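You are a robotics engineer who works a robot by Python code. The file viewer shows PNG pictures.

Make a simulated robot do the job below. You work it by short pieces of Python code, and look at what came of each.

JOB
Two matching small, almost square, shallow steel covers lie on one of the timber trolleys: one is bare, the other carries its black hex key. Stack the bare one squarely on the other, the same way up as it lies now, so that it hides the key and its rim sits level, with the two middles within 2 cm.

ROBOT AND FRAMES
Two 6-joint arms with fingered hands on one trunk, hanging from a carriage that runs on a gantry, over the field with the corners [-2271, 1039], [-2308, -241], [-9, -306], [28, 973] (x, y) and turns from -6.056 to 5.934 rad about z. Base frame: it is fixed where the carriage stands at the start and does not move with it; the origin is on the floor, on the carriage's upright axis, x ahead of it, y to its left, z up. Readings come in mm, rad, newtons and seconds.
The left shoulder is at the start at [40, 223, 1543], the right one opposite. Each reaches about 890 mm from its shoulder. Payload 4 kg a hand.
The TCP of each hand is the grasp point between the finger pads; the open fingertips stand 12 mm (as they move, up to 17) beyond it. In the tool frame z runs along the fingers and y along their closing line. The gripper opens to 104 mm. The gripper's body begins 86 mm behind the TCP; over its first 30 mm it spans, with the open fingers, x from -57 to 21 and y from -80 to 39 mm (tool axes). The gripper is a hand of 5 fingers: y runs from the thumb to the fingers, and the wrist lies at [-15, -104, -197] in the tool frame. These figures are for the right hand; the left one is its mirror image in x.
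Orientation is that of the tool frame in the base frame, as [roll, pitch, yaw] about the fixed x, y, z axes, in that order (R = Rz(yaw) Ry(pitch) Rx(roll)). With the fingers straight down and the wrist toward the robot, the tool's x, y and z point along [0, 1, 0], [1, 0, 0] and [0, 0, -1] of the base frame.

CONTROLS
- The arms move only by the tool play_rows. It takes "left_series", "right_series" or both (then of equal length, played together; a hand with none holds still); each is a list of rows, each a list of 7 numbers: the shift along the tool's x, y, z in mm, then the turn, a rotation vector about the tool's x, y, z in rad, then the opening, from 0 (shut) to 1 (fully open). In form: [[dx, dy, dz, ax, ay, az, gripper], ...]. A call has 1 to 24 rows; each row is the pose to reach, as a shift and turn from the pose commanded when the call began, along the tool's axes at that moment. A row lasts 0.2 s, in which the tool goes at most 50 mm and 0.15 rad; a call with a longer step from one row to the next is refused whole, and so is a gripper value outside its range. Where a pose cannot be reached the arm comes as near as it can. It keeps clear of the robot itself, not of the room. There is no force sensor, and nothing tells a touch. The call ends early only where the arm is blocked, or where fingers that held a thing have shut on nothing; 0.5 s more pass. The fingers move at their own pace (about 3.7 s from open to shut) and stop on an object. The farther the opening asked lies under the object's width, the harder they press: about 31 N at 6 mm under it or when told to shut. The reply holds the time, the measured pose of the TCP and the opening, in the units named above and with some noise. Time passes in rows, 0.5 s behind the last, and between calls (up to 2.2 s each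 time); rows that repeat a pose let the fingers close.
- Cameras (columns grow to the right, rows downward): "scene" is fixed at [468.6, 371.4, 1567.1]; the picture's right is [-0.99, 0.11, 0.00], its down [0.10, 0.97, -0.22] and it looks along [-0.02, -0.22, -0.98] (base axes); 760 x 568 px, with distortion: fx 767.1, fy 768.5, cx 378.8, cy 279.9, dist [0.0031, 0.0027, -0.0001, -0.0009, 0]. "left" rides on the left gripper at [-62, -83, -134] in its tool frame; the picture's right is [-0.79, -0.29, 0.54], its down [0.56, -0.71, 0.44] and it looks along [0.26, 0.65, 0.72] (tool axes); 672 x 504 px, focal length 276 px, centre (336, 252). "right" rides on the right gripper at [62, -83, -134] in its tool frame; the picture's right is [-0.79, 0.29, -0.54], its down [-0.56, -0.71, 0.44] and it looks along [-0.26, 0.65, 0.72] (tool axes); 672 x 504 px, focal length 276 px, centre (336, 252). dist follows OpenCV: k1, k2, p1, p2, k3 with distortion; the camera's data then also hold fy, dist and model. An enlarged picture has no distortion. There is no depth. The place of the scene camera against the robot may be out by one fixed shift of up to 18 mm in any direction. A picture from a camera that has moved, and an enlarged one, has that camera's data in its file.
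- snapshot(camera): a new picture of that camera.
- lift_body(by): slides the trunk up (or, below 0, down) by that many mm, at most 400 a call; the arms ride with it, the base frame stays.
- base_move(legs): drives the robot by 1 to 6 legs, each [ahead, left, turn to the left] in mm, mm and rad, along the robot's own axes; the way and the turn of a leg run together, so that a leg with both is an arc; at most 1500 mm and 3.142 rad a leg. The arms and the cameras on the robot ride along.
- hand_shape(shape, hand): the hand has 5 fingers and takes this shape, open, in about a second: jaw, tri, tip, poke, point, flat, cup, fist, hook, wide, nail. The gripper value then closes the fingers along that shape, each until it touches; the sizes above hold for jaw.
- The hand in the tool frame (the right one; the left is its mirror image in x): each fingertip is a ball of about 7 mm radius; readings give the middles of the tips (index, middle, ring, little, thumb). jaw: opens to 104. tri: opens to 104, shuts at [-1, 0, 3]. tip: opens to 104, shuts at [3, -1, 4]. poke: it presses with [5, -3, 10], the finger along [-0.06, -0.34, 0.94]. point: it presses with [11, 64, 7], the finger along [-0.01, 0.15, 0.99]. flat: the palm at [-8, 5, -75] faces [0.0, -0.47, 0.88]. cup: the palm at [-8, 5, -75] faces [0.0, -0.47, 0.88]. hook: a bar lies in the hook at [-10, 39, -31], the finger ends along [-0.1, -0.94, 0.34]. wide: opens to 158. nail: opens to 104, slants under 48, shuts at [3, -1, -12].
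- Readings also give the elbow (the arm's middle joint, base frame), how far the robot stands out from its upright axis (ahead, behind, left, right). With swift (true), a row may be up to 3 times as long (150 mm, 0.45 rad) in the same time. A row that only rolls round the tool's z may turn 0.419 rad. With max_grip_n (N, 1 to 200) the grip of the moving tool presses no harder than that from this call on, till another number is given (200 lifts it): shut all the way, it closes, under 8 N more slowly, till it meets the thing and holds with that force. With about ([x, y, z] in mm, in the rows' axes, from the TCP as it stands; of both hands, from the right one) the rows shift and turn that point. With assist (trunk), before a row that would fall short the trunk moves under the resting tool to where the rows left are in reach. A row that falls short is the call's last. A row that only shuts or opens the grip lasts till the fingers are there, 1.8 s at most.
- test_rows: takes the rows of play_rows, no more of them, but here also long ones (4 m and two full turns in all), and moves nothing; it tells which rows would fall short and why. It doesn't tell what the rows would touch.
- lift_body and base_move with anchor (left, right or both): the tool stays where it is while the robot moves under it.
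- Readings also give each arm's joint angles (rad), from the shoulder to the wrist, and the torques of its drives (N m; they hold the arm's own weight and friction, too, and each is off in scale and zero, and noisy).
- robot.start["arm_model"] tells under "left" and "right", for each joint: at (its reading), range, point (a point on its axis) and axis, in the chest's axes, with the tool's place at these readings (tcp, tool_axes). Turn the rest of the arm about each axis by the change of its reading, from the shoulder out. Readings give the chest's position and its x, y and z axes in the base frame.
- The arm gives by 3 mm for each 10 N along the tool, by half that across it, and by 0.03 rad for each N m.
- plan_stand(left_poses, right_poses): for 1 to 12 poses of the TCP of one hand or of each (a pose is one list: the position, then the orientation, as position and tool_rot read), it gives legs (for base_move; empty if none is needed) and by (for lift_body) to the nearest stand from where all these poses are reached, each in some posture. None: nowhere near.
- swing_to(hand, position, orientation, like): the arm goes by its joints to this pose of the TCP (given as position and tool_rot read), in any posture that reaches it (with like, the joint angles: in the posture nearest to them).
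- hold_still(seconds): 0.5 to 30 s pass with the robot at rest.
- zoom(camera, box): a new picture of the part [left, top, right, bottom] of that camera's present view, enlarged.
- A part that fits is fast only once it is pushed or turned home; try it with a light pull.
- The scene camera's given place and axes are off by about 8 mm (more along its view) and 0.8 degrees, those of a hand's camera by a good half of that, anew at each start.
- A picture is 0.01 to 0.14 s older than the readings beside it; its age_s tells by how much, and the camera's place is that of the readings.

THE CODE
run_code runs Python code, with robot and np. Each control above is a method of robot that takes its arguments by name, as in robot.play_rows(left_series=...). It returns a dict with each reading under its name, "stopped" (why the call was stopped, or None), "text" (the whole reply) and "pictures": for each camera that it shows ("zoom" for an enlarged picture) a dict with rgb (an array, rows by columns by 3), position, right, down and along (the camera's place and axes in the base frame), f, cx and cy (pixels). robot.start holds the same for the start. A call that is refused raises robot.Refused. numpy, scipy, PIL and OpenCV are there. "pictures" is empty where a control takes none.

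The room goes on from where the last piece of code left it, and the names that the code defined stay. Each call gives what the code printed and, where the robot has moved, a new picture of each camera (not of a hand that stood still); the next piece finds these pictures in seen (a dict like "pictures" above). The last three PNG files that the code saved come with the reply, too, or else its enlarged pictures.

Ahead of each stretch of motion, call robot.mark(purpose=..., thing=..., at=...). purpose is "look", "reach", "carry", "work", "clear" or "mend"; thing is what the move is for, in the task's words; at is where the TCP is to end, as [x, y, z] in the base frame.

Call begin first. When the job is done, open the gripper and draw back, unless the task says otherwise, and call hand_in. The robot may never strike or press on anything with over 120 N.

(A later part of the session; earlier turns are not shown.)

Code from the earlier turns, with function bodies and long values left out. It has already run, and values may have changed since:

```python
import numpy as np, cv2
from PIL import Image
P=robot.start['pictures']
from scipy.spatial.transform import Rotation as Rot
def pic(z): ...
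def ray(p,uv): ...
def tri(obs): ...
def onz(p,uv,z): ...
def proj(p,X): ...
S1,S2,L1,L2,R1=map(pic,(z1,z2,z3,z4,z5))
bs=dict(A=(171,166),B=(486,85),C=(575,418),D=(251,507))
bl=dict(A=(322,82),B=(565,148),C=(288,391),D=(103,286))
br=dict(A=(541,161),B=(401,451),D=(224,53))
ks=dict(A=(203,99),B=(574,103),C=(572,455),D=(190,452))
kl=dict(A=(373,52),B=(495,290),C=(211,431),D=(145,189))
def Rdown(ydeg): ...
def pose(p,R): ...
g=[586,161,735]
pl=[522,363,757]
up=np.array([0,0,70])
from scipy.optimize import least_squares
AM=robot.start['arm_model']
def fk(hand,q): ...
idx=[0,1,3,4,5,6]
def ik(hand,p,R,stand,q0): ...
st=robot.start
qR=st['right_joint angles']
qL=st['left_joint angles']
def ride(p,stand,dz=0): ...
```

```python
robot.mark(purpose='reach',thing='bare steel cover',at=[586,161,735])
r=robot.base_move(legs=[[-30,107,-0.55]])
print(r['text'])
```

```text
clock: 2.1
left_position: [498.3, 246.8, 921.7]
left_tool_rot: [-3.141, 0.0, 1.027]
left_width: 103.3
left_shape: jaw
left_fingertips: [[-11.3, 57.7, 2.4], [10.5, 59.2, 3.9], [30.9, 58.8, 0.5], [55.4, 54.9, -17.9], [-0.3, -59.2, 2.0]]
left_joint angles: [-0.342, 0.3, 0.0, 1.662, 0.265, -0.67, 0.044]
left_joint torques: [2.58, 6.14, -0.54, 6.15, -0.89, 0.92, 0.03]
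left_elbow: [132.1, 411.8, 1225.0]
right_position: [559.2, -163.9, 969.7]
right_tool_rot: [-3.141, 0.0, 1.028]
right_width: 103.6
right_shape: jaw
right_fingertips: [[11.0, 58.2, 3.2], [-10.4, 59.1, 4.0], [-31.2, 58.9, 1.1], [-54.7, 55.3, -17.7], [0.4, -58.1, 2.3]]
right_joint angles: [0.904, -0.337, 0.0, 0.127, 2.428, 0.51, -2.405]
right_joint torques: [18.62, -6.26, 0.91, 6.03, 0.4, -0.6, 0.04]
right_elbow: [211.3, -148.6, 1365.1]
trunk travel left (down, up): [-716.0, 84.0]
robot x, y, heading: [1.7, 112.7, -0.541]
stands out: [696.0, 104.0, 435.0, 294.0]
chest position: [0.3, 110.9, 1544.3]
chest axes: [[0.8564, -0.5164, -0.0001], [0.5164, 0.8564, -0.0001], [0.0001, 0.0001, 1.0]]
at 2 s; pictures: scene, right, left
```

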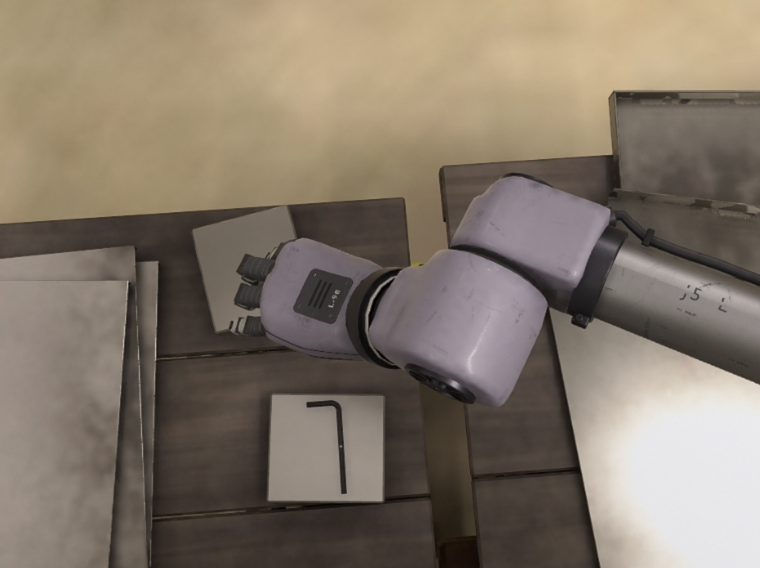

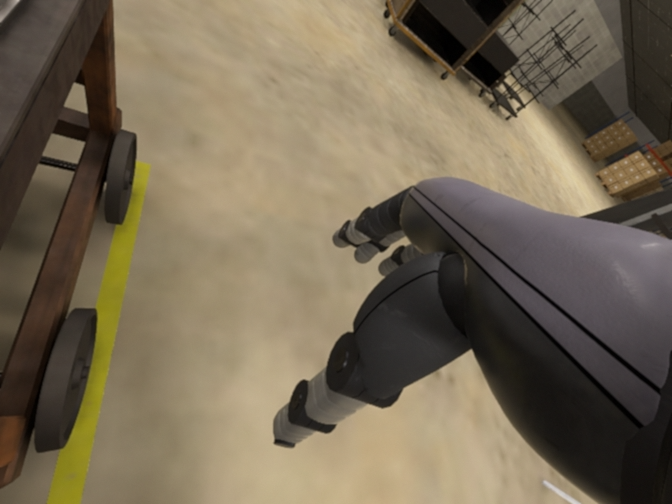

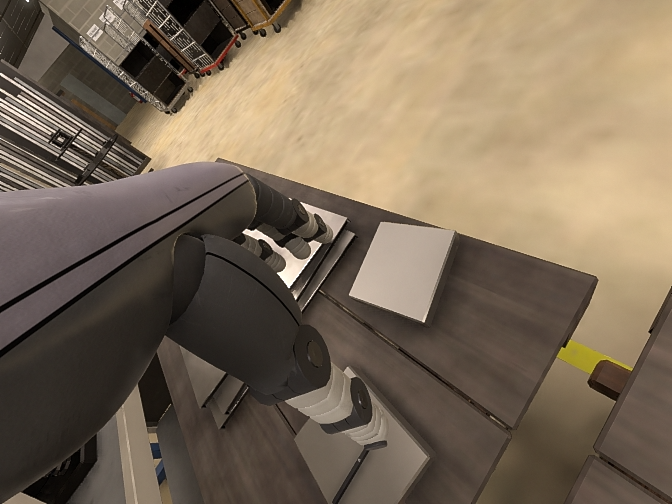

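```python
r1=r
z6=robot.zoom(camera='left',box=[325,210,485,335])
z7=robot.zoom(camera='left',box=[270,354,470,504])
for z in (z6,z7):
    print({a:b for a,b in z['pictures']['zoom'].items() if a!='rgb'}, z.keys())
print(z6['text'])
```

```text
{'position': array([ 396.9,  236.6, 1056.3]), 'right': array([-0.65, -0.53, -0.54]), 'down': array([-0.31,  0.84, -0.44]), 'along': array([ 0.69, -0.12, -0.72]), 'f': 1110.7, 'cx': 57.8, 'cy': 169.3, 'age_s': 0.088} dict_keys(['stopped', 'text', '4.03 times; it has an f, cx and cy of its own', 'pictures'])
{'position': array([ 396.9,  236.6, 1056.3]), 'right': array([-0.65, -0.53, -0.54]), 'down': array([-0.31,  0.84, -0.44]), 'along': array([ 0.69, -0.12, -0.72]), 'f': 925.6, 'cx': 221.8, 'cy': -342.7, 'age_s': 0.088} dict_keys(['stopped', 'text', '3.36 times; it has an f, cx and cy of its own', 'pictures'])
4.03 times; it has an f, cx and cy of its own
at 2 s; pictures: 012_zoom.png, 013_zoom.png
```

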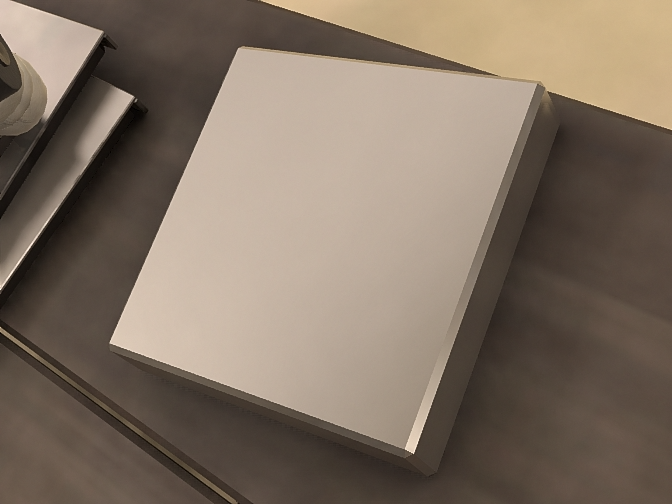

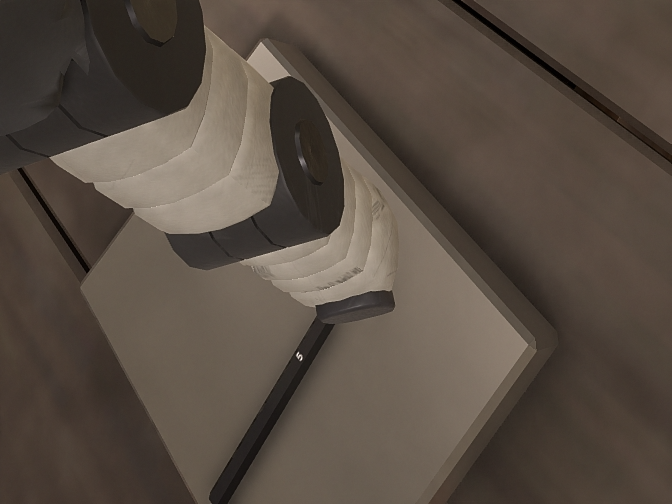

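```python
L3,L4=pic(z6),pic(z7)
OBS=[] # (camera, view id, picture, object, corner, uv)
def add(cam,vid,p,obj,d):
    for k,uv in d.items(): OBS.append((cam,vid,p,obj,k,np.array(uv,float)))
add('scene','s',S1,'bare',bs);add('scene','s',S2,'key',ks)
add('left','l0',L1,'bare',bl);add('left','l0',L2,'key',kl);add('right','r0',R1,'bare',br)
add('left','l1',L3,'bare',dict(A=(239,48),B=(537,84),C=(406,450),D=(110,344)))
add('left','l1',L4,'key',dict(A=(260,42),B=(528,345),D=(80,287)))
SG=dict(A=(1,-1),B=(-1,-1),C=(-1,1),D=(1,1))
def corr(p,e,e2=None):
    M=np.stack([p['right'],p['down'],p['along']],1); u,_,vt=np.linalg.svd(M); M=u@vt
    e=np.array(e)+(0 if e2 is None else e2)
    q=dict(p); q['position']=p['position']+M@e[:3]
    M2=M@Rot.from_rotvec(e[3:]).as_matrix()
    q['right'],q['down'],q['along']=M2.T
    return q
def corner(obj,k,G):
    Li,Wi,zt=G[:3]
    x,y,a=G[3:6] if obj=='bare' else G[6:9]
    dx,dy=(Wi,Li) if obj=='bare' else (Li,Wi)
    s=SG[k]; v=Rot.from_euler('z',a).apply([s[0]*dx/2,s[1]*dy/2,0])
    return v+[x,y,zt]
def BA():
    vids=sorted({o[1] for o in OBS if o[0]!='scene'})
    cams=['scene','left','right']
    sig=np.r_[[9,9,12,.009,.009,.009],[2.5,2.5,4,.005,.005,.005]*2,[.5,.5,.5,.001,.001,.001]*len(vids)]
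    def f(v):
        G=v[:9];E=v[9:]*sig;res=[]
        for cam,vid,p,obj,k,uv in OBS:
            i=cams.index(cam)
            e2=None if cam=='scene' else E[18+6*vids.index(vid):][:6]
            res+=list((proj(corr(p,E[6*i:6*i+6],e2),corner(obj,k,G))-uv)/1.0)
        return np.r_[res,v[9:]]
    s=least_squares(f,np.r_[118,108,745,586,161,.16,522,363,-.11,np.zeros(len(sig))])
    cov=np.linalg.inv(s.jac.T@s.jac)
    E=s.x[9:]*sig
    print('G',s.x[:9],'yaws',np.degrees(s.x[[5,8]]),'\nsd',np.sqrt(np.diag(cov))[:9],'rms',np.sqrt(np.mean(s.fun[:2*len(OBS)]**2)))
    CE={c:E[6*i:6*i+6] for i,c in enumerate(cams)}
    for c in cams: print(c,CE[c][:3],np.degrees(CE[c][3:]))
    return s.x[:9],CE
G,CE=BA()
# sheets near the bare cover
for a,b in [((214,122),(135,97)),((214,54),(104,32))]:
    print(tri([(corr(L1,CE['left']),a),(corr(L3,CE['left']),b)]))
print('bottom C',tri([(corr(L1,CE['left']),(302,433)),(corr(L3,CE['left']),(436,473))]))
```

```text
G [115.36 105.33 748.42 583.34 165.19   0.17 520.55 361.79  -0.11] yaws [ 9.8  -6.32] 
sd [0.95 0.88 3.97 2.92 1.62 0.   2.63 2.42 0.  ] rms 0.572985618539188
scene [-4.59 -0.3  13.49] [-0.14  0.34 -0.27]
left [ 2.08 -0.47  6.37] [-0.02  0.05 -0.36]
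right [ 4.35 -0.82 -2.02] [ 0.13  0.2  -0.11]
(array([698.44, 140.24, 723.71]), [1.0, 1.0])
(array([717.3 , 124.15, 740.03]), [0.9, 0.9])
bottom C (array([521.81, 212.4 , 722.03]), [0.3, 0.3])
at 2 s; pictures: none, as the robot has not moved
```

```python
robot.mark(purpose='reach',thing='bare steel cover',at=[583,163,738])
r=robot.lift_body(by=-190,anchor='left')
print(r['text'])
if not r['stopped']:
    r=robot.hand_shape(shape='wide',hand='left')
    print(r['text'])
```

```text
clock: 5.6
left_position: [497.6, 247.1, 923.5]
left_tool_rot: [-3.141, 0.0, 1.027]
left_width: 103.7
left_shape: jaw
left_fingertips: [[-11.3, 57.7, 2.4], [10.5, 59.2, 3.9], [30.9, 58.8, 0.5], [55.4, 54.9, -17.9], [-0.3, -59.2, 2.0]]
left_joint angles: [-0.506, 0.709, 0.0, 2.267, 0.311, -1.042, 0.504]
left_joint torques: [2.81, 8.03, -0.59, 5.41, -1.14, 0.81, -0.01]
left_elbow: [179.5, 522.8, 1110.2]
right_position: [559.0, -162.8, 779.8]
right_tool_rot: [-3.141, 0.0, 1.028]
right_width: 103.6
right_shape: jaw
right_fingertips: [[11.0, 58.2, 3.2], [-10.4, 59.1, 4.0], [-31.2, 58.9, 1.1], [-54.7, 55.3, -17.7], [0.4, -58.1, 2.3]]
right_joint angles: [0.902, -0.337, 0.0, 0.127, 2.429, 0.51, -2.407]
right_joint torques: [18.59, -5.56, 0.75, 6.16, 0.45, -0.61, 0.03]
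right_elbow: [212.9, -143.4, 1176.0]
trunk travel left (down, up): [-526.0, 274.0]
robot x, y, heading: [1.7, 112.9, -0.541]
stands out: [696.0, 132.0, 526.0, 294.0]
chest position: [0.5, 111.6, 1353.4]
chest axes: [[0.8561, -0.5168, -0.0001], [0.5168, 0.8561, 0.0], [0.0001, 0.0, 1.0]]
clock: 6.5
left_position: [497.9, 247.0, 923.5]
left_tool_rot: [3.14, 0.0, 1.027]
left_width: 147.1
left_shape: wide
left_fingertips: [[-14.5, 84.9, -17.0], [9.8, 84.1, -15.0], [34.3, 82.7, -15.5], [58.9, 73.8, -33.2], [0.1, -83.9, -12.5]]
left_joint angles: [-0.506, 0.709, 0.0, 2.265, 0.311, -1.042, 0.504]
left_joint torques: [2.17, 8.06, -0.7, 5.57, -1.2, 0.81, 0.01]
left_elbow: [179.7, 525.8, 1108.7]
right_position: [559.1, -163.1, 779.7]
right_tool_rot: [-3.141, 0.0, 1.028]
right_width: 103.6
right_shape: jaw
right_fingertips: [[11.0, 58.2, 3.2], [-10.4, 59.1, 4.0], [-31.2, 58.9, 1.1], [-54.7, 55.3, -17.7], [0.4, -58.1, 2.3]]
right_joint angles: [0.902, -0.337, 0.0, 0.127, 2.429, 0.51, -2.407]
right_joint torques: [18.8, -5.9, 0.65, 5.88, 0.48, -0.6, 0.06]
right_elbow: [212.9, -143.4, 1176.0]
trunk travel left (down, up): [-526.0, 274.0]
robot x, y, heading: [1.7, 112.9, -0.541]
stands out: [696.0, 132.0, 526.0, 294.0]
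chest position: [0.5, 111.6, 1353.4]
chest axes: [[0.8561, -0.5168, 0.0], [0.5168, 0.8561, 0.0], [0.0, 0.0, 1.0]]
at 6 s; pictures: scene, right, left
```

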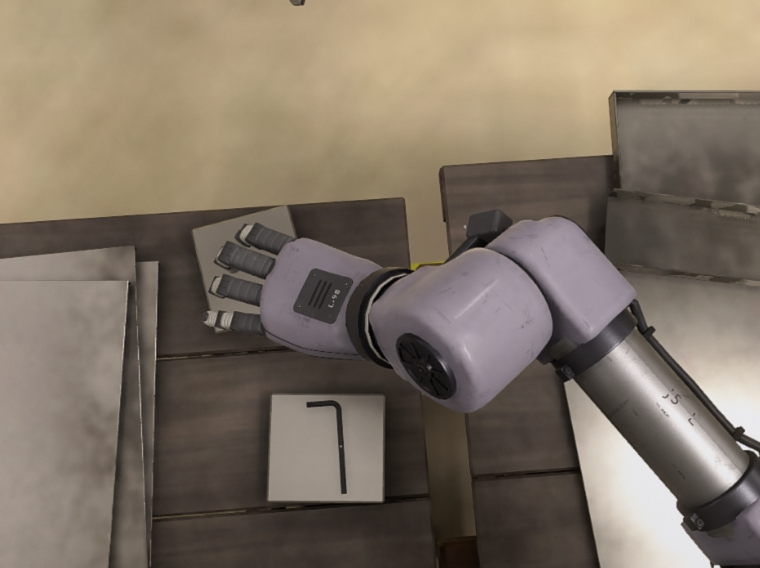

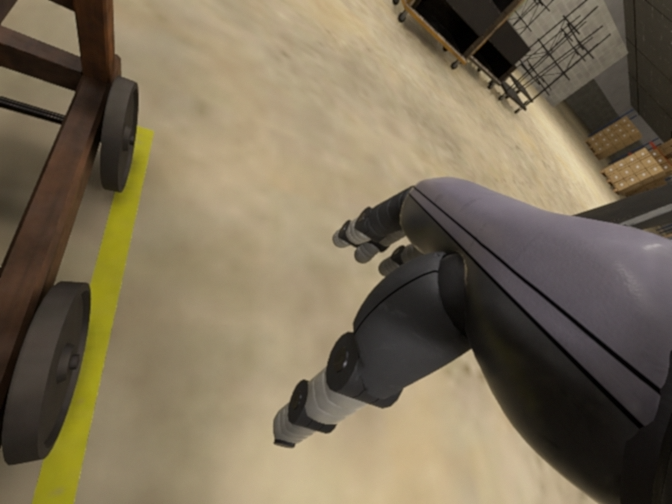

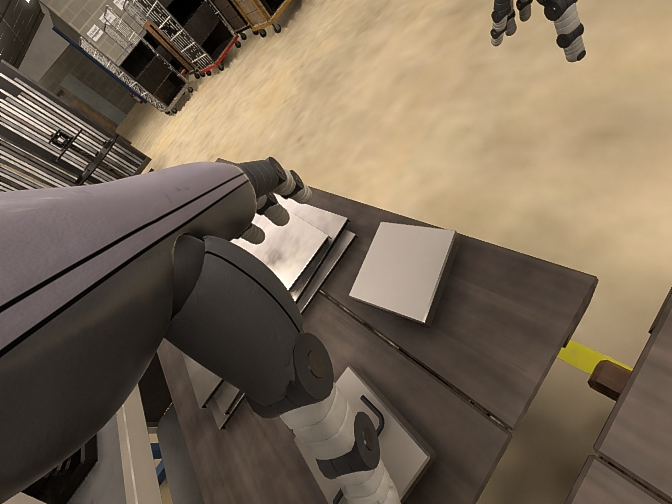

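```python
def cur(r): return np.array(r['left_position'],float),Rot.from_euler('xyz',r['left_tool_rot']).as_matrix()
def rows_from(p0,R0,poses):
    return [[float(v) for v in np.r_[R0.T@(p-p0),Rot.from_matrix(R0.T@R).as_rotvec(),gq]] for p,R,gq in poses]
def ease(t): return 0.5-0.5*np.cos(np.pi*t)
def slerp(R0,R1,s): return R0@Rot.from_rotvec(s*Rot.from_matrix(R0.T@R1).as_rotvec()).as_matrix()
def bez(pts,s):
    pts=[np.array(p,float) for p in pts]
    while len(pts)>1: pts=[a*(1-s)+b*s for a,b in zip(pts[:-1],pts[1:])]
    return pts[0]
def show(r):
    for k in ['stopped','clock','left_position','left_tool_rot','left_width','left_fingertips','left_joint angles','left_joint torques','left_elbow','chest position']: print(k,r.get(k))
p0,R0=cur(r)
Rg=Rdown(9.8)
pre=np.array([583.3,165.2,790])-3*Rg[:,0]
n=10
poses=[(bez([p0,pre+[0,0,60],pre],ease(i/n)),slerp(R0,Rg,ease(i/n)),0.82) for i in range(1,n+1)]
rows=rows_from(p0,R0,poses)
t=robot.test_rows(left_series=rows);print(t['text'])
robot.mark(purpose='reach',thing='bare steel cover',at=[float(v) for v in pre])
r=robot.play_rows(left_series=rows);show(r)
cmd=(pre,Rg)
```

```text
every row is in reach
left fingertips at the last pose, as now bent (base frame): [[671.0, 162.0, 806.0], [668.0, 186.0, 805.0], [661.0, 209.0, 806.0], [647.0, 232.0, 823.0], [501.0, 147.0, 803.0]]
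stopped None
clock 9.0
left_position [586.1, 160.0, 789.3]
left_tool_rot [-3.136, -0.001, 1.744]
left_width 130.1
left_fingertips [[-11.9, 71.2, -5.4], [10.3, 72.3, -4.2], [32.0, 70.4, -7.1], [57.1, 66.0, -26.7], [-0.3, -71.8, -3.8]]
left_joint angles [0.026, 0.023, 0.0, 1.477, -0.447, -1.042, 0.859]
left_joint torques [9.73, 1.28, -0.68, 6.69, -1.34, 0.67, -0.03]
left_elbow [187.6, 268.1, 1010.0]
chest position [0.6, 111.6, 1353.4]
at 9 s; pictures: scene, left
```

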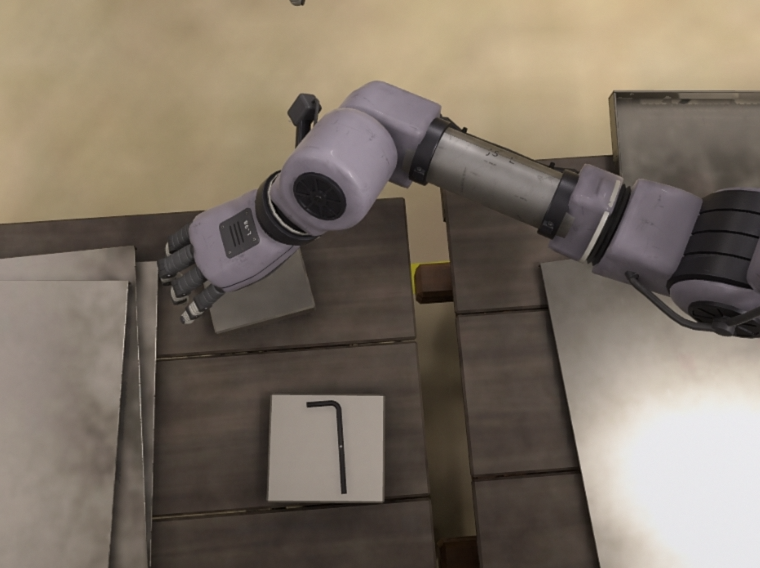

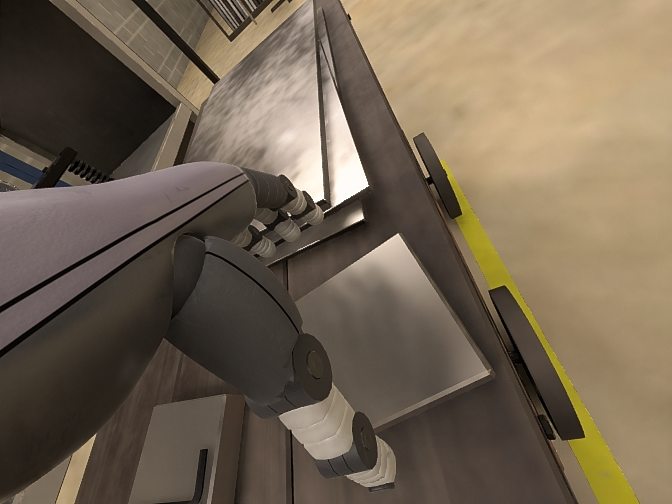

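```python
r2=r
z8=robot.zoom(camera='left',box=[300,215,540,395])
z9=robot.zoom(camera='left',box=[110,384,270,504])
z10=robot.zoom(camera='left',box=[230,170,350,260])
print(pic(z8)['position'], r['pictures']['left']['position'])
```

```text
Traceback (most recent call last):
  File "code12", line 6, in <module>
    print(pic(z8)['position'], r['pictures']['left']['position'])
                               ~~~~~~~~~~~~~^^^^^^^^
KeyError: 'left'
at 9 s; pictures: 020_zoom.png, 021_zoom.png, 022_zoom.png
```

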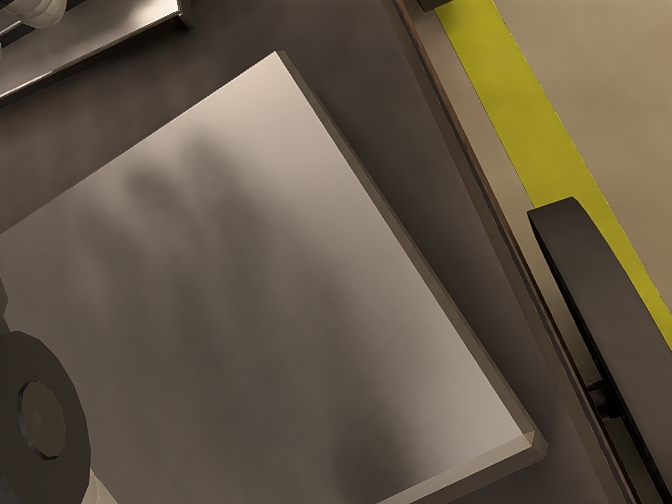

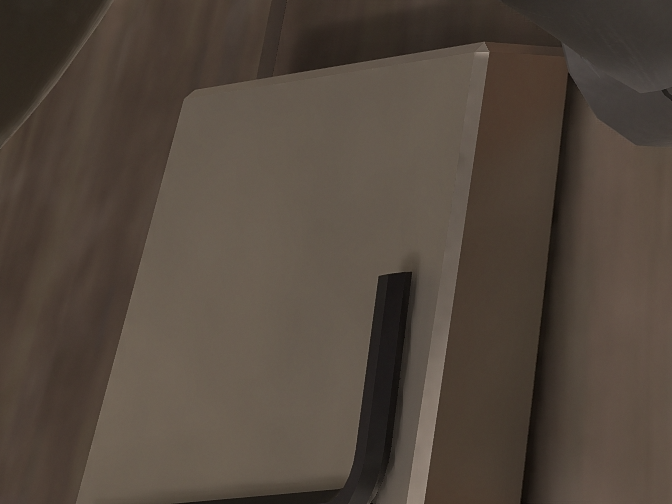

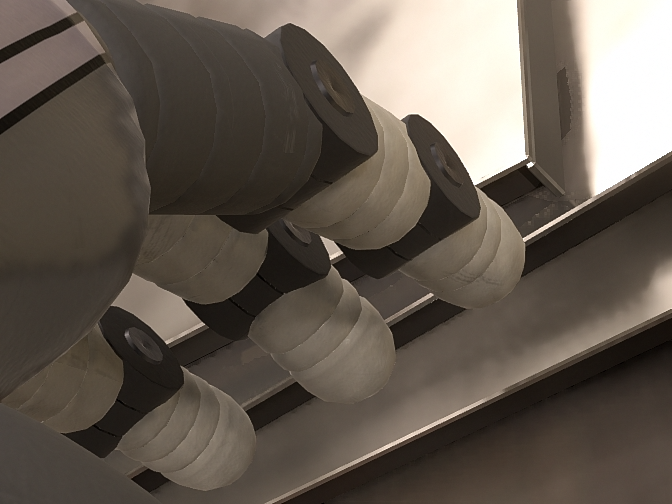

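```python
L5,L6,L7=pic(z8),pic(z9),pic(z10)
add('left','l2',L5,'bare',dict(A=(276,51),B=(525,434)))
add('left','l2',L6,'key',dict(A=(475,52),D=(185,98)))
G,CE=BA()
p0,R0=cur(r2)
print('cam in tool',R0.T@(L7['position']-p0))
tips=np.array(r2['left_fingertips'])@R0.T+p0
print(proj(L7,tips[:3]),proj(corr(L7,CE['left']),tips[:3]))
rr=robot.snapshot(camera='left');print(rr['text'])
```

```text
G [115.96 105.93 746.53 585.45 165.87   0.17 522.3  363.5   -0.11] yaws [ 9.82 -6.36] 
sd [0.3  0.29 2.39 1.08 1.05 0.   1.11 1.06 0.  ] rms 0.582473423713183
scene [-5.6   0.67 10.78] [-0.16  0.32 -0.26]
left [1.57 0.44 7.19] [-0.   -0.04 -0.35]
right [ 4.49 -1.77 -1.14] [ 0.21  0.23 -0.08]
cam in tool [ -61.16  -83.25 -134.5 ]
[[492.09 273.4 ]
 [370.73 367.82]
 [242.62 456.22]] [[478.49 262.55]
 [352.88 359.86]
 [220.02 450.56]]
taken
at 9 s; pictures: none, as the robot has not moved
```

```python
def intool(p,uv,r,x):
    p0,R0=cur(r);o,d=ray(corr(p,CE['left']),uv);o=R0.T@(o-p0);d=R0.T@d
    return o+d*(x-o[0])/d[0]
LF=rr['pictures']['left']
print('thumb 130',intool(LF,(363,436),r2,-10),intool(LF,(314,361),r2,-12))
print('thumb jaw',intool(P['left'],(363,399),st,-10),intool(P['left'],(315,354),st,-12))
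print('index 130',intool(L7,(449,163),r2,-20),intool(L7,(332,89),r2,-22))
# cover height from the bottom edge of the key cover's -y wall
def onplane(p,uv,X0,nrm):
    o,d=ray(p,uv);return o+d*((X0-o)@nrm)/(d@nrm)
ny=Rot.from_euler('z',G[8]).apply([0,-1,0]); X0=np.array([G[6],G[7],0])+55*ny
for uv in [(566,75),(523,500),(488,60),(431,500)]: print(onplane(corr(L6,CE['left']),uv,X0,ny))
nx=Rot.from_euler('z',G[5]).apply([-1,0,0]); X0=np.array([G[3],G[4],0])+55*nx
for uv in [(303,432),(569,201)]: print(onplane(corr(L1,CE['left']),uv,X0,nx))
# key outline in the lower cover's frame
Rk=Rot.from_euler('z',G[8]).as_matrix(); ck=np.array([G[6],G[7],G[2]])
for uv in [(318,124),(405,117),(435,431),(453,430)]:
    print('key',Rk.T@(onz(corr(S2,CE['scene']),uv,G[2]+2.5)-ck))
```

```text
thumb 130 [-10.   -65.64 -30.42] [-12.   -44.15 -52.06]
thumb jaw [-10.   -51.14 -18.95] [-12.   -38.64 -48.49]
index 130 [-20.    66.7  -23.56] [-22.    49.59 -50.99]
[570.57 302.78 724.24]
[502.37 310.38 723.04]
[572.42 302.57 744.9 ]
[505.68 310.01 743.35]
[521.36 213.62 722.59]
[541.19  99.08 722.69]
key [ 21.67 -45.59   2.5 ]
key [ -5.3  -47.99   2.5 ]
key [-16.43  46.1    2.5 ]
key [-21.88  45.76   2.5 ]
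at 9 s; pictures: none, as the robot has not moved
```

```python
p0,R0=cur(r2)
Rg=Rdown(np.degrees(G[5]))
gp=np.array([G[3],G[4],737.3])-3*Rg[:,0]
n=5
poses=[(p0+(gp-p0)*ease(i/n),slerp(R0,Rg,ease(i/n)),0.82 if i<3 else 0.78) for i in range(1,n+1)]
poses+=[(gp,Rg,0.65)]
robot.mark(purpose='reach',thing='bare steel cover',at=[float(v) for v in gp])
r=robot.play_rows(left_series=rows_from(p0,R0,poses),max_grip_n=25);show(r)
r3=r
```

```text
stopped None
clock 11.8
left_position [584.3, 162.3, 739.4]
left_tool_rot [3.137, 0.006, 1.742]
left_width 96.9
left_fingertips [[-10.9, 61.1, 1.6], [9.5, 58.1, 2.8], [31.0, 58.7, 0.2], [54.0, 49.7, -16.2], [-0.1, -61.9, 0.8]]
left_joint angles [0.044, 0.028, 0.0, 1.276, -0.508, -0.867, 0.965]
left_joint torques [8.14, 2.05, -0.66, 5.19, -0.96, 0.5, -0.03]
left_elbow [190.6, 265.5, 1011.6]
chest position [0.3, 111.7, 1353.4]
at 12 s; pictures: scene, left
```

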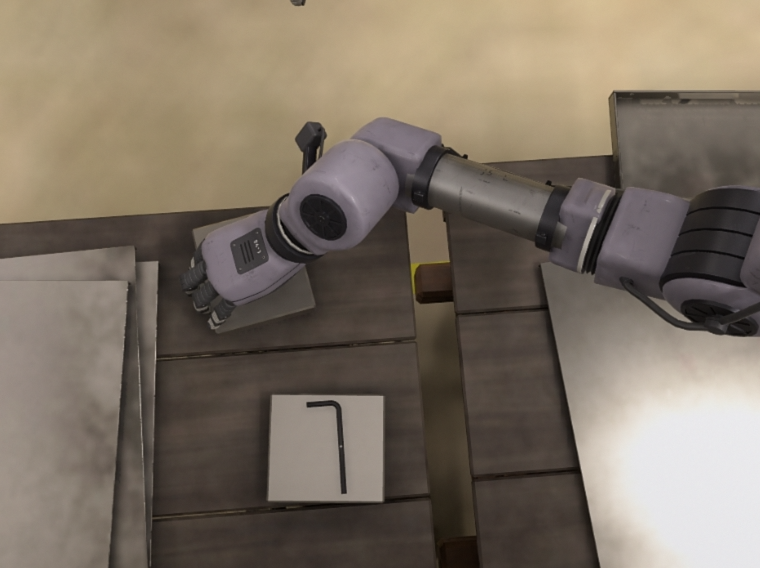

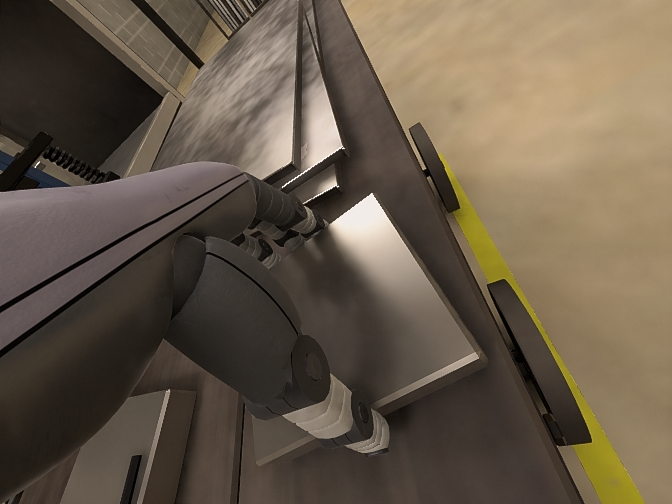

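```python
z11=robot.zoom(camera='left',box=[230,175,390,295])
z12=robot.zoom(camera='left',box=[240,310,500,504])
z13=robot.zoom(camera='scene',box=[170,180,340,350])
```

```text
at 12 s; pictures: 026_zoom.png, 027_zoom.png, 028_zoom.png
```

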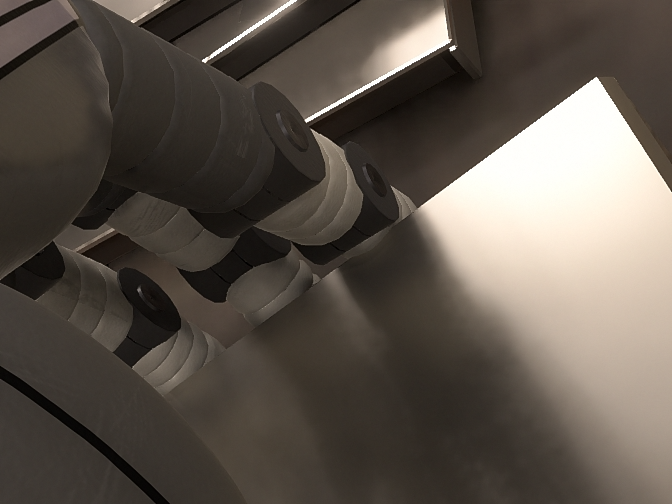

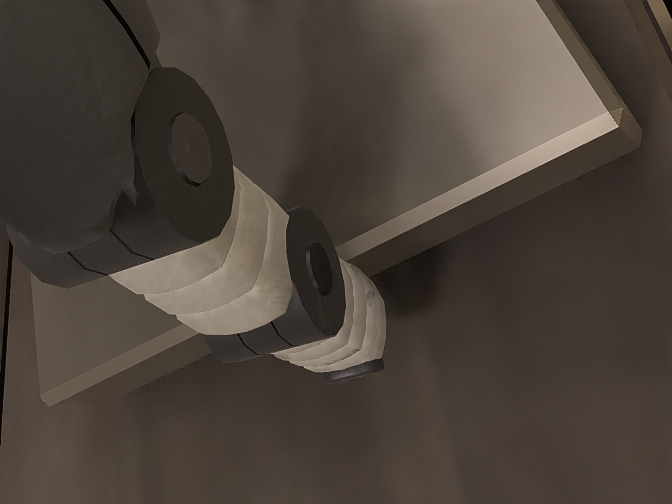

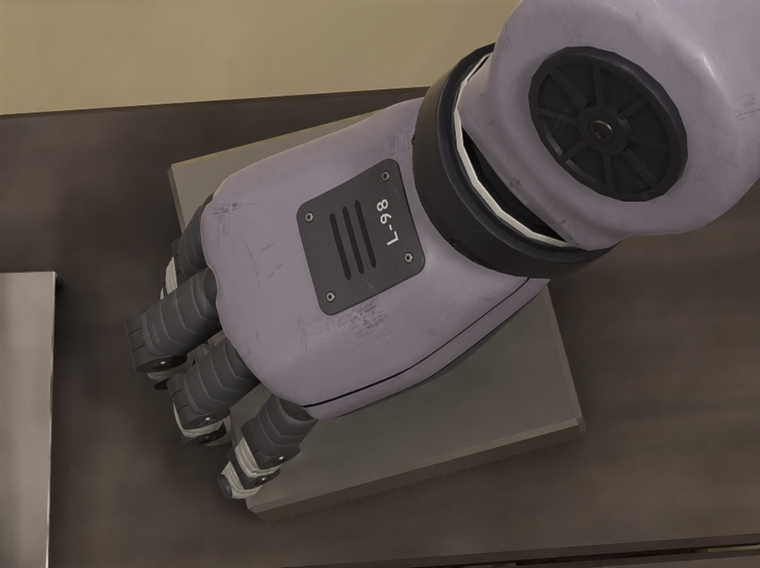

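```python
L8,L9=pic(z11),pic(z12)
p0,R0=gp,Rg
lp=gp+[0,0,40]
n=4
poses=[(p0+(lp-p0)*ease(i/n),Rg,0.65) for i in range(1,n+1)]
robot.mark(purpose='carry',thing='bare steel cover',at=[520,363,762])
r=robot.play_rows(left_series=rows_from(p0,R0,poses));show(r)
r4=r;cmd=(lp,Rg)
z14=robot.zoom(camera='left',box=[230,175,390,295])
z15=robot.zoom(camera='left',box=[240,310,500,504])
z16=robot.zoom(camera='scene',box=[160,170,330,340])
```

```text
stopped stopped in row 4 (left hand): the held thing left the tool; the commanded pose is now the measured one
clock 13.0
left_position [584.8, 163.1, 777.0]
left_tool_rot [3.137, 0.005, 1.742]
left_width 96.9
left_fingertips [[-10.7, 56.7, 3.5], [10.1, 57.5, 4.6], [31.2, 57.7, -0.2], [54.7, 53.6, -18.2], [0.9, -58.8, 1.9]]
left_joint angles [0.023, 0.028, 0.0, 1.431, -0.461, -0.99, 0.887]
left_joint torques [9.62, 2.14, -0.64, 6.44, -1.16, 0.49, -0.02]
left_elbow [186.8, 270.8, 1011.6]
chest position [0.5, 111.6, 1353.4]
at 13 s; pictures: scene, left, 030_zoom.png, 031_zoom.png, 032_zoom.png
```

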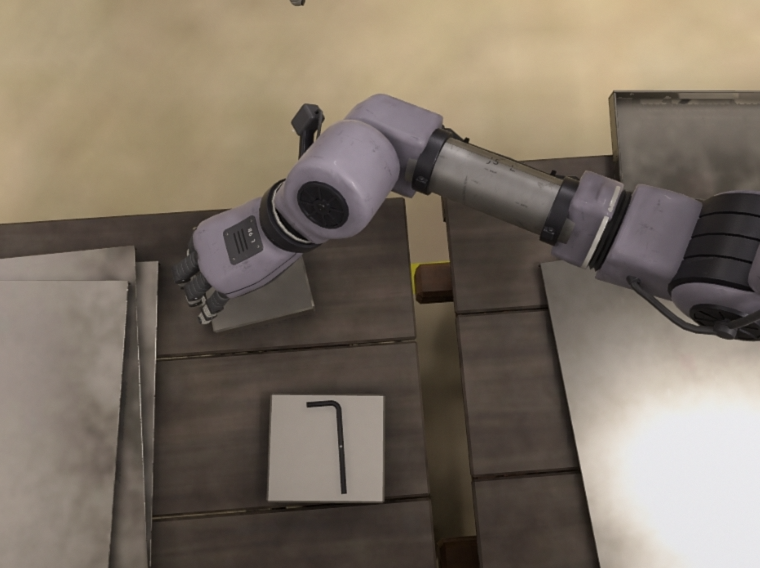

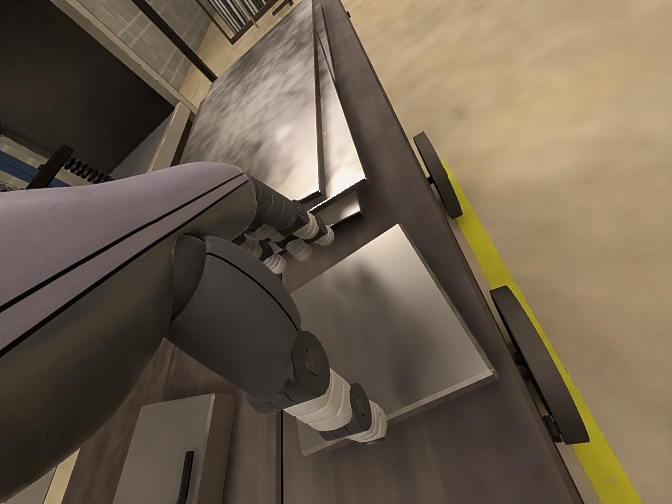

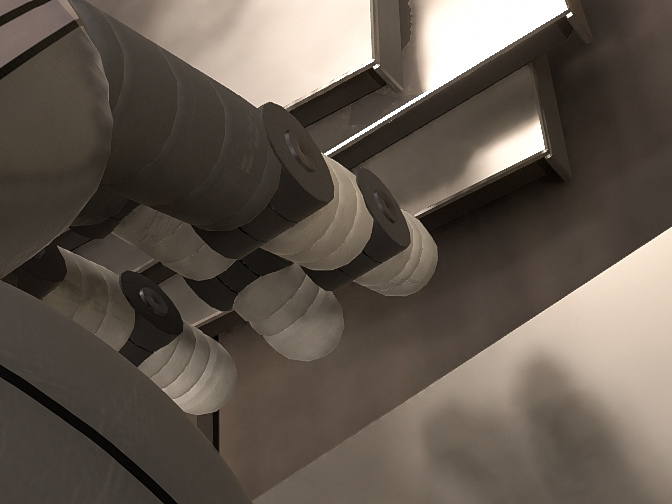

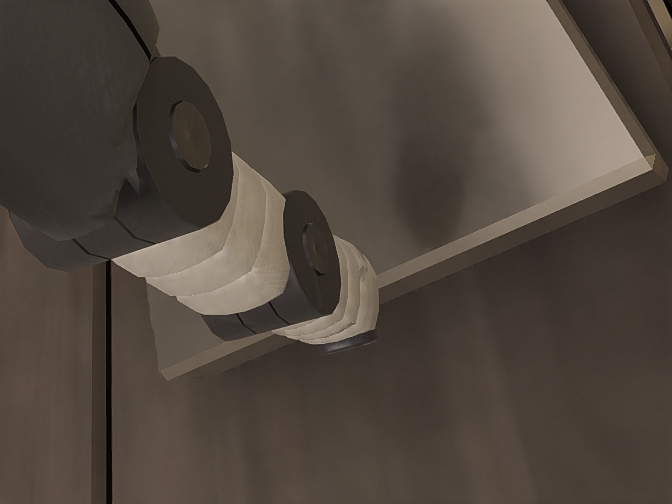

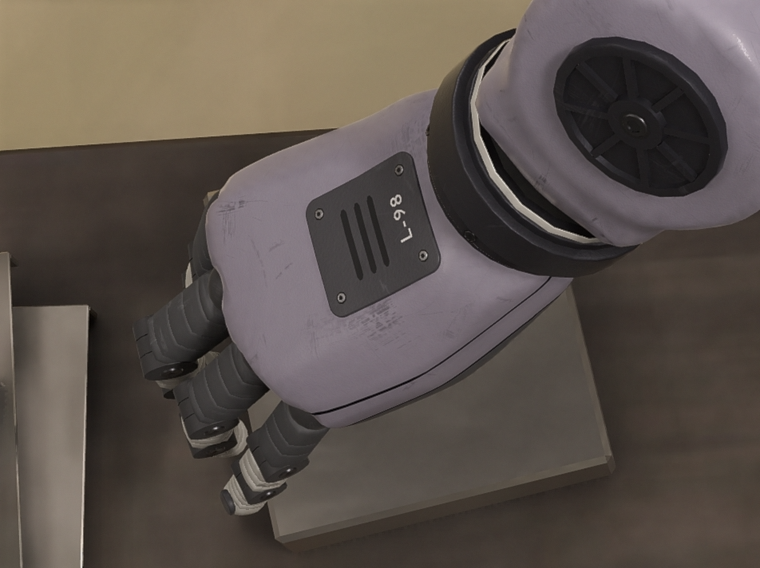

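```python
def fitpose(obs,x0,w=None):
    # obs: (corrected picture, corner name, uv); pose of the bare cover's top: centre + rotation vector
    def f(v):
        R=Rot.from_rotvec(v[3:]).as_matrix()
        return np.concatenate([proj(p,v[:3]+R@np.array([SG[k][0]*G[1]/2,SG[k][1]*G[0]/2,0]))-uv for p,k,uv in obs])
    s=least_squares(f,x0);return s.x,s.fun
c=lambda p:corr(p,CE['left'])
v,res=fitpose([(c(L8),'A',(597,77)),(c(L9),'B',(609,112)),(c(L9),'C',(42,395))],np.r_[G[3],G[4],G[2],0,0,G[5]])
print(v[:3],np.degrees(v[3:]),res)
p0,R0=cur(r3);print('in tool',R0.T@(v[:3]-p0), 'cam in tool',R0.T@(L8['position']-p0))
for p,uv,k in [(L8,(597,77),'A'),(L9,(609,112),'B'),(L9,(42,395),'C')]: print(k,onz(c(p),uv,G[2]),corner('bare',k,G))
def draw(p,r,name):
    im=np.ascontiguousarray(np.clip(p['rgb'].astype(float)*1.6,0,255).astype(np.uint8));p0,R0=cur(r);q=c(p)
    for t in np.array(r['left_fingertips'])@R0.T+p0:
        d=t-q['position'];d/=np.linalg.norm(d);a=np.cross(d,[0,0,1]);a/=np.linalg.norm(a);b=np.cross(d,a)
        pts=proj(q,np.array([t+7*(a*np.cos(u)+b*np.sin(u)) for u in np.linspace(0,6.28,40)]))
        cv2.polylines(im,[pts.round().astype(np.int32)],True,(255,0,0),1)
    return im
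L10,L11=pic(z14),pic(z15)
Image.fromarray(np.vstack([np.hstack([draw(L8,r3,''),draw(L9,r3,'')]),np.hstack([draw(L10,r4,''),draw(L11,r4,'')])])).save('tips.png')
```

```text
[584.5  166.83 745.74] [-0.01 -0.46  9.9 ] [-0. -0. -0.  0.  0. -0.]
in tool [ 4.39  1.   -6.36] cam in tool [ -60.8   -81.41 -132.81]
A [646.3  118.75 746.53] [647.52 117.77 746.53]
B [542.06 100.51 746.53] [543.15  99.7  746.53]
C [522.31 213.54 746.53] [523.37 213.96 746.53]
at 13 s; pictures: tips.png
```

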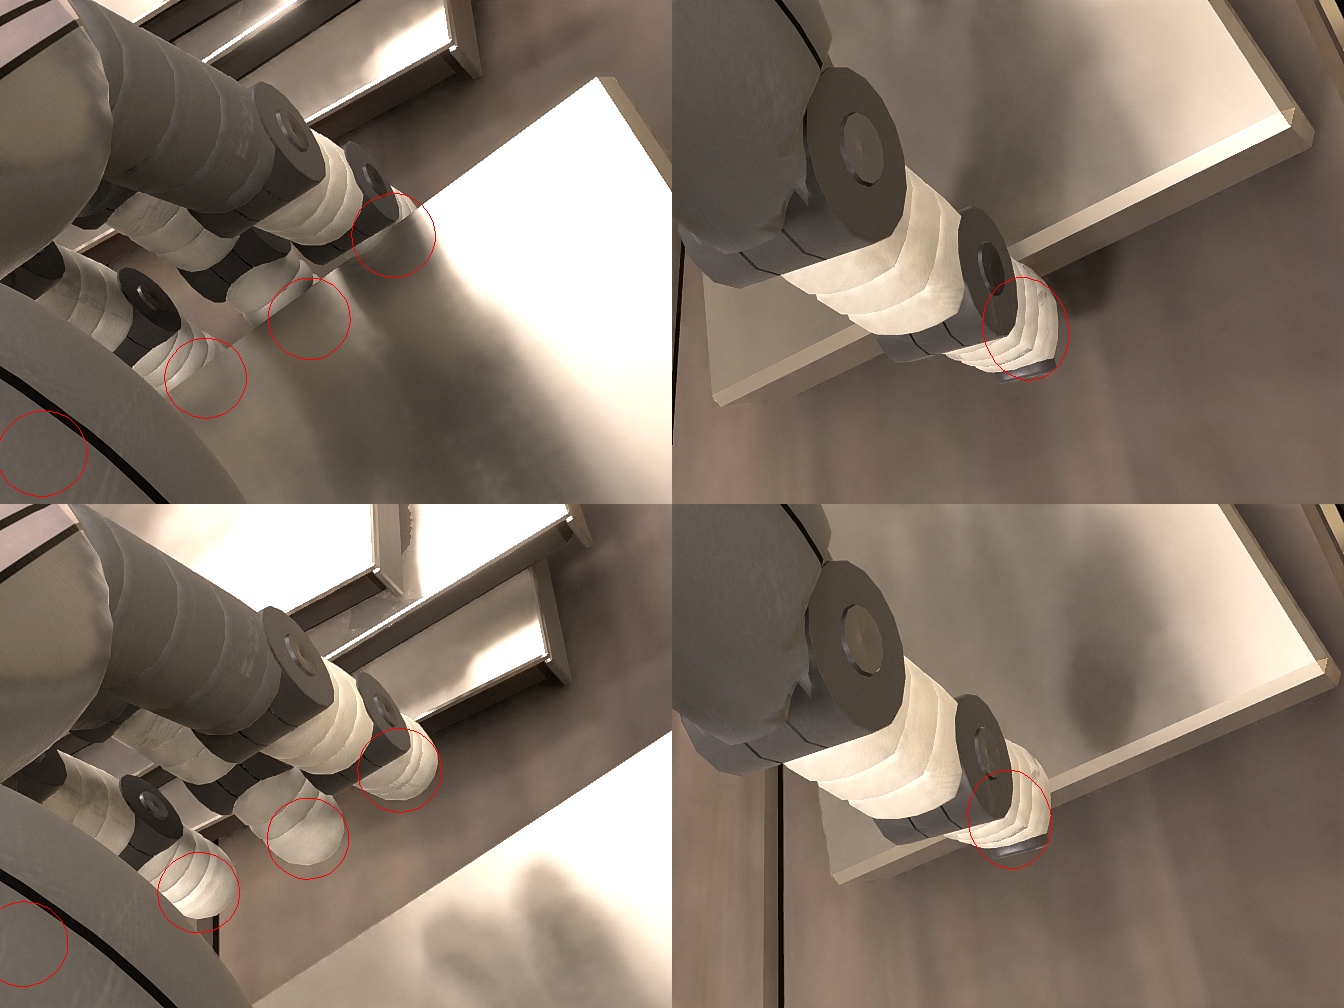

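```python
def crop(p,box,s=8):
    im=Image.fromarray(np.clip(p['rgb'].astype(float)*1.7,0,255).astype(np.uint8)).crop(box)
    return im.resize((im.width*s,im.height*s),Image.BICUBIC)
crop(P['scene'],(40,0,280,110),6).save('a.png')
crop(P['right'],(260,190,440,460),4).save('b.png')
pR=np.array(st['right_position']);RR=Rot.from_euler('xyz',st['right_tool_rot']).as_matrix()
for nme,a,b in [('thumb IP',(220.5,70),(299,400)),('thumb MCP',(200,54),(343,358)),('index DIP',(90.5,95.5),(344.5,229)),('index PIP',(91.5,80),(364,217)),('thumb nail',(240.5,71),(284,443))]:
    X,e=tri([(corr(P['scene'],CE['scene']),a),(corr(P['right'],CE['right']),b)]);print(nme,RR.T@(X-pR),e)
for nme,p,rr_,uv,x in [('grip thumb IP',L9,r3,(318,268),-12),('grip index DIP',L8,r3,(374,179),-20),('grip ring DIP',L8,r3,(148,294),22),('free index DIP',L10,r4,(385,207),-20)]:
    print(nme,intool(p,uv,rr_,x))
```

```text
thumb IP [  0.29 -52.05  -7.9 ] [0.6, 0.6]
thumb MCP [  8.77 -43.85 -51.03] [0.3, 0.3]
index DIP [ 13.23  53.9  -10.8 ] [0.3, 0.3]
index PIP [ 14.21  43.55 -37.49] [0.3, 0.3]
thumb nail [ -3.06 -67.58   1.31] [1.1, 1.1]
grip thumb IP [-12.   -57.97 -29.1 ]
grip index DIP [-20.    48.46 -21.2 ]
grip ring DIP [ 22.    57.33 -22.89]
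free index DIP [-20.    47.26 -17.13]
at 13 s; pictures: a.png, b.png
```

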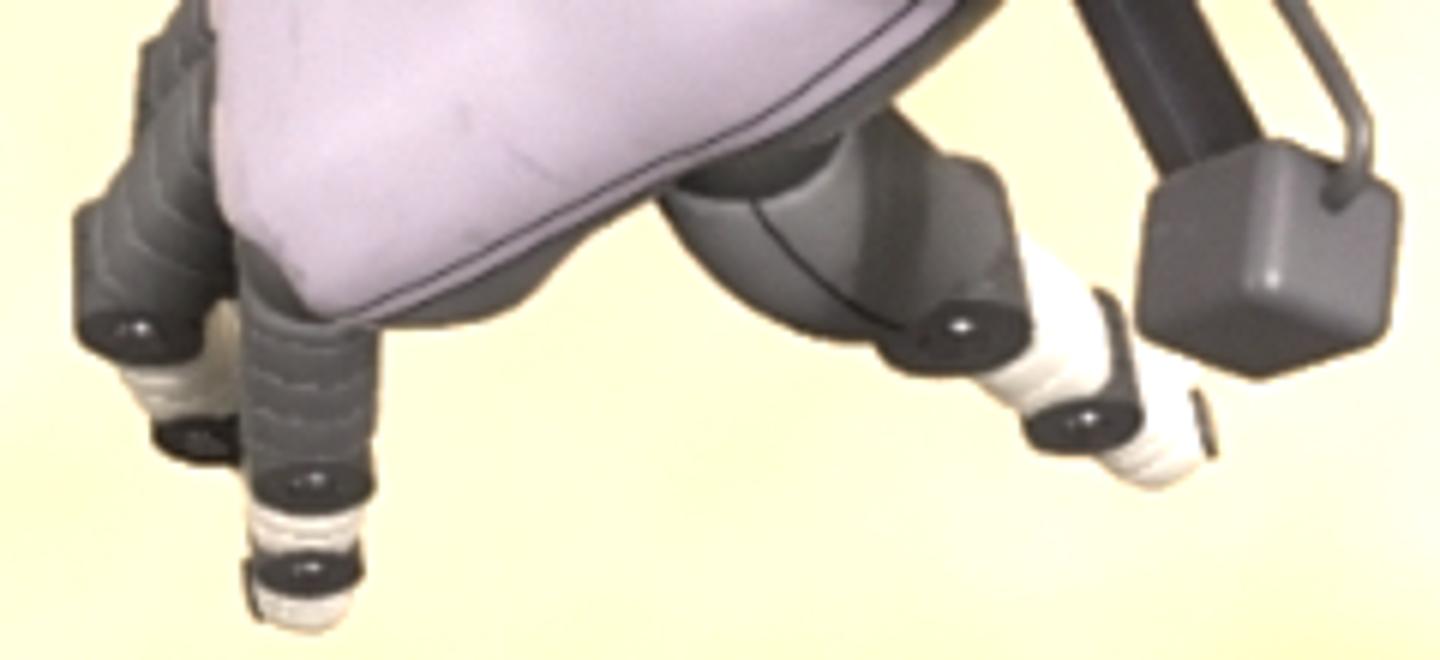

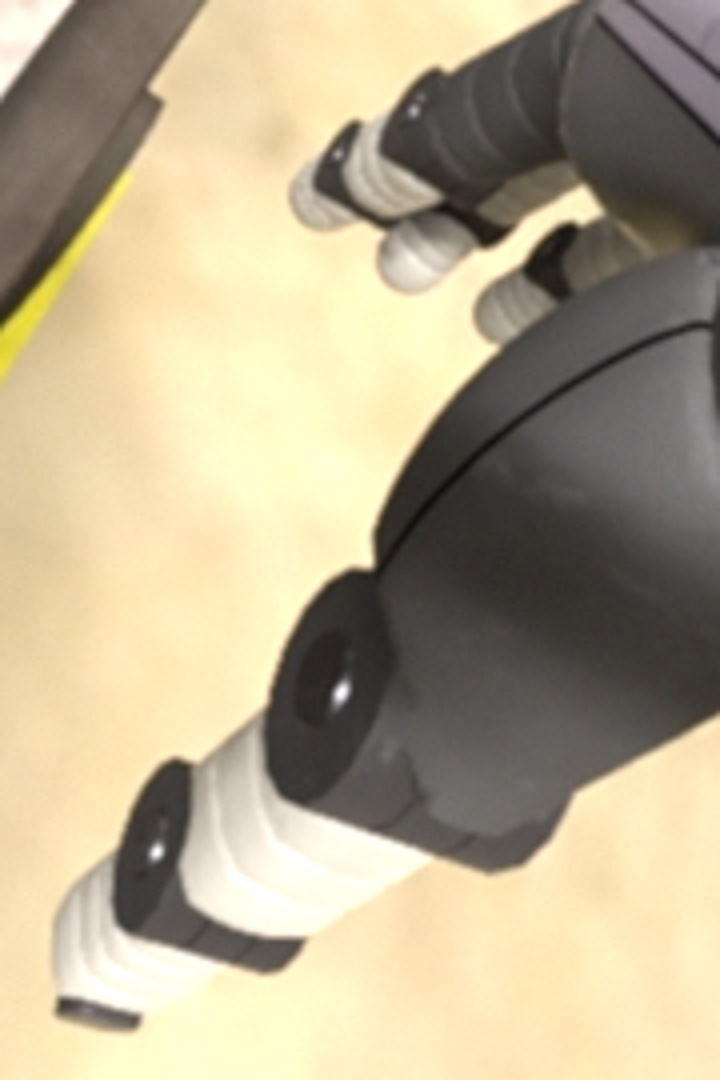

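```python
S3=pic(z16);cs=lambda p:corr(p,CE['scene'])
pts={k:onz(cs(S3),uv,G[2]) for k,uv in dict(A=(207,194),C=(606,455),D=(280,537)).items()}
cb=(pts['A']+pts['C'])/2; d=pts['D']-pts['C']; e=pts['D']-pts['A']
yb=(np.degrees(np.arctan2(d[1],d[0]))+np.degrees(np.arctan2(e[1],e[0]))-90)/2
print(cb,yb)
Rl=Rdown(yb)
Rg=Rl@Rot.from_rotvec(np.radians([-4.5,0,0])).as_matrix()@Rot.from_rotvec(np.radians([0,1.5,0])).as_matrix()
gp=np.array([cb[0],cb[1],737.0])-2.5*Rl[:,0]-0.5*Rl[:,1]
print('tip depths',G[2]-(np.array(r3['left_fingertips'])@Rg.T+gp)[:,2])
dep=G[2]-(np.array(r3['left_fingertips'])@Rg.T+gp)[:,2]
assert 13<dep[4]<16.5 and dep[3]<-10
p0,R0=cur(r4)
n=7
poses=[(p0+(gp-p0)*ease(i/n),slerp(R0,Rg,ease(i/n)),0.79) for i in range(1,n+1)]+[(gp,Rg,0.54)]
robot.mark(purpose='mend',thing='bare steel cover',at=[float(v) for v in gp])
r=robot.play_rows(left_series=rows_from(p0,R0,poses),max_grip_n=200);show(r)
r5=r
za=robot.zoom(camera='left',box=[230,175,390,295])
zb=robot.zoom(camera='left',box=[240,310,500,504])
zc=robot.zoom(camera='scene',box=[170,180,340,350])
```

```text
[585.45 165.26 746.53] 8.568769908406196
tip depths [  6.62   7.52   4.32 -11.92  15.19]
stopped None
clock 16.1
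left_position [584.9, 161.9, 737.5]
left_tool_rot [3.07, -0.025, 1.722]
left_width 106.4
left_fingertips [[-11.0, 58.7, 3.6], [10.1, 57.5, 4.6], [31.2, 57.7, -0.2], [52.5, 44.7, -13.8], [0.4, -63.0, -0.1]]
left_joint angles [0.026, 0.01, 0.0, 1.251, -0.632, -0.806, 1.023]
left_joint torques [8.86, 2.49, -0.7, 5.39, -0.94, 0.53, 0.04]
left_elbow [185.4, 264.5, 1009.9]
chest position [0.2, 111.7, 1353.4]
at 16 s; pictures: scene, left, 035_zoom.png, 036_zoom.png, 037_zoom.png
```

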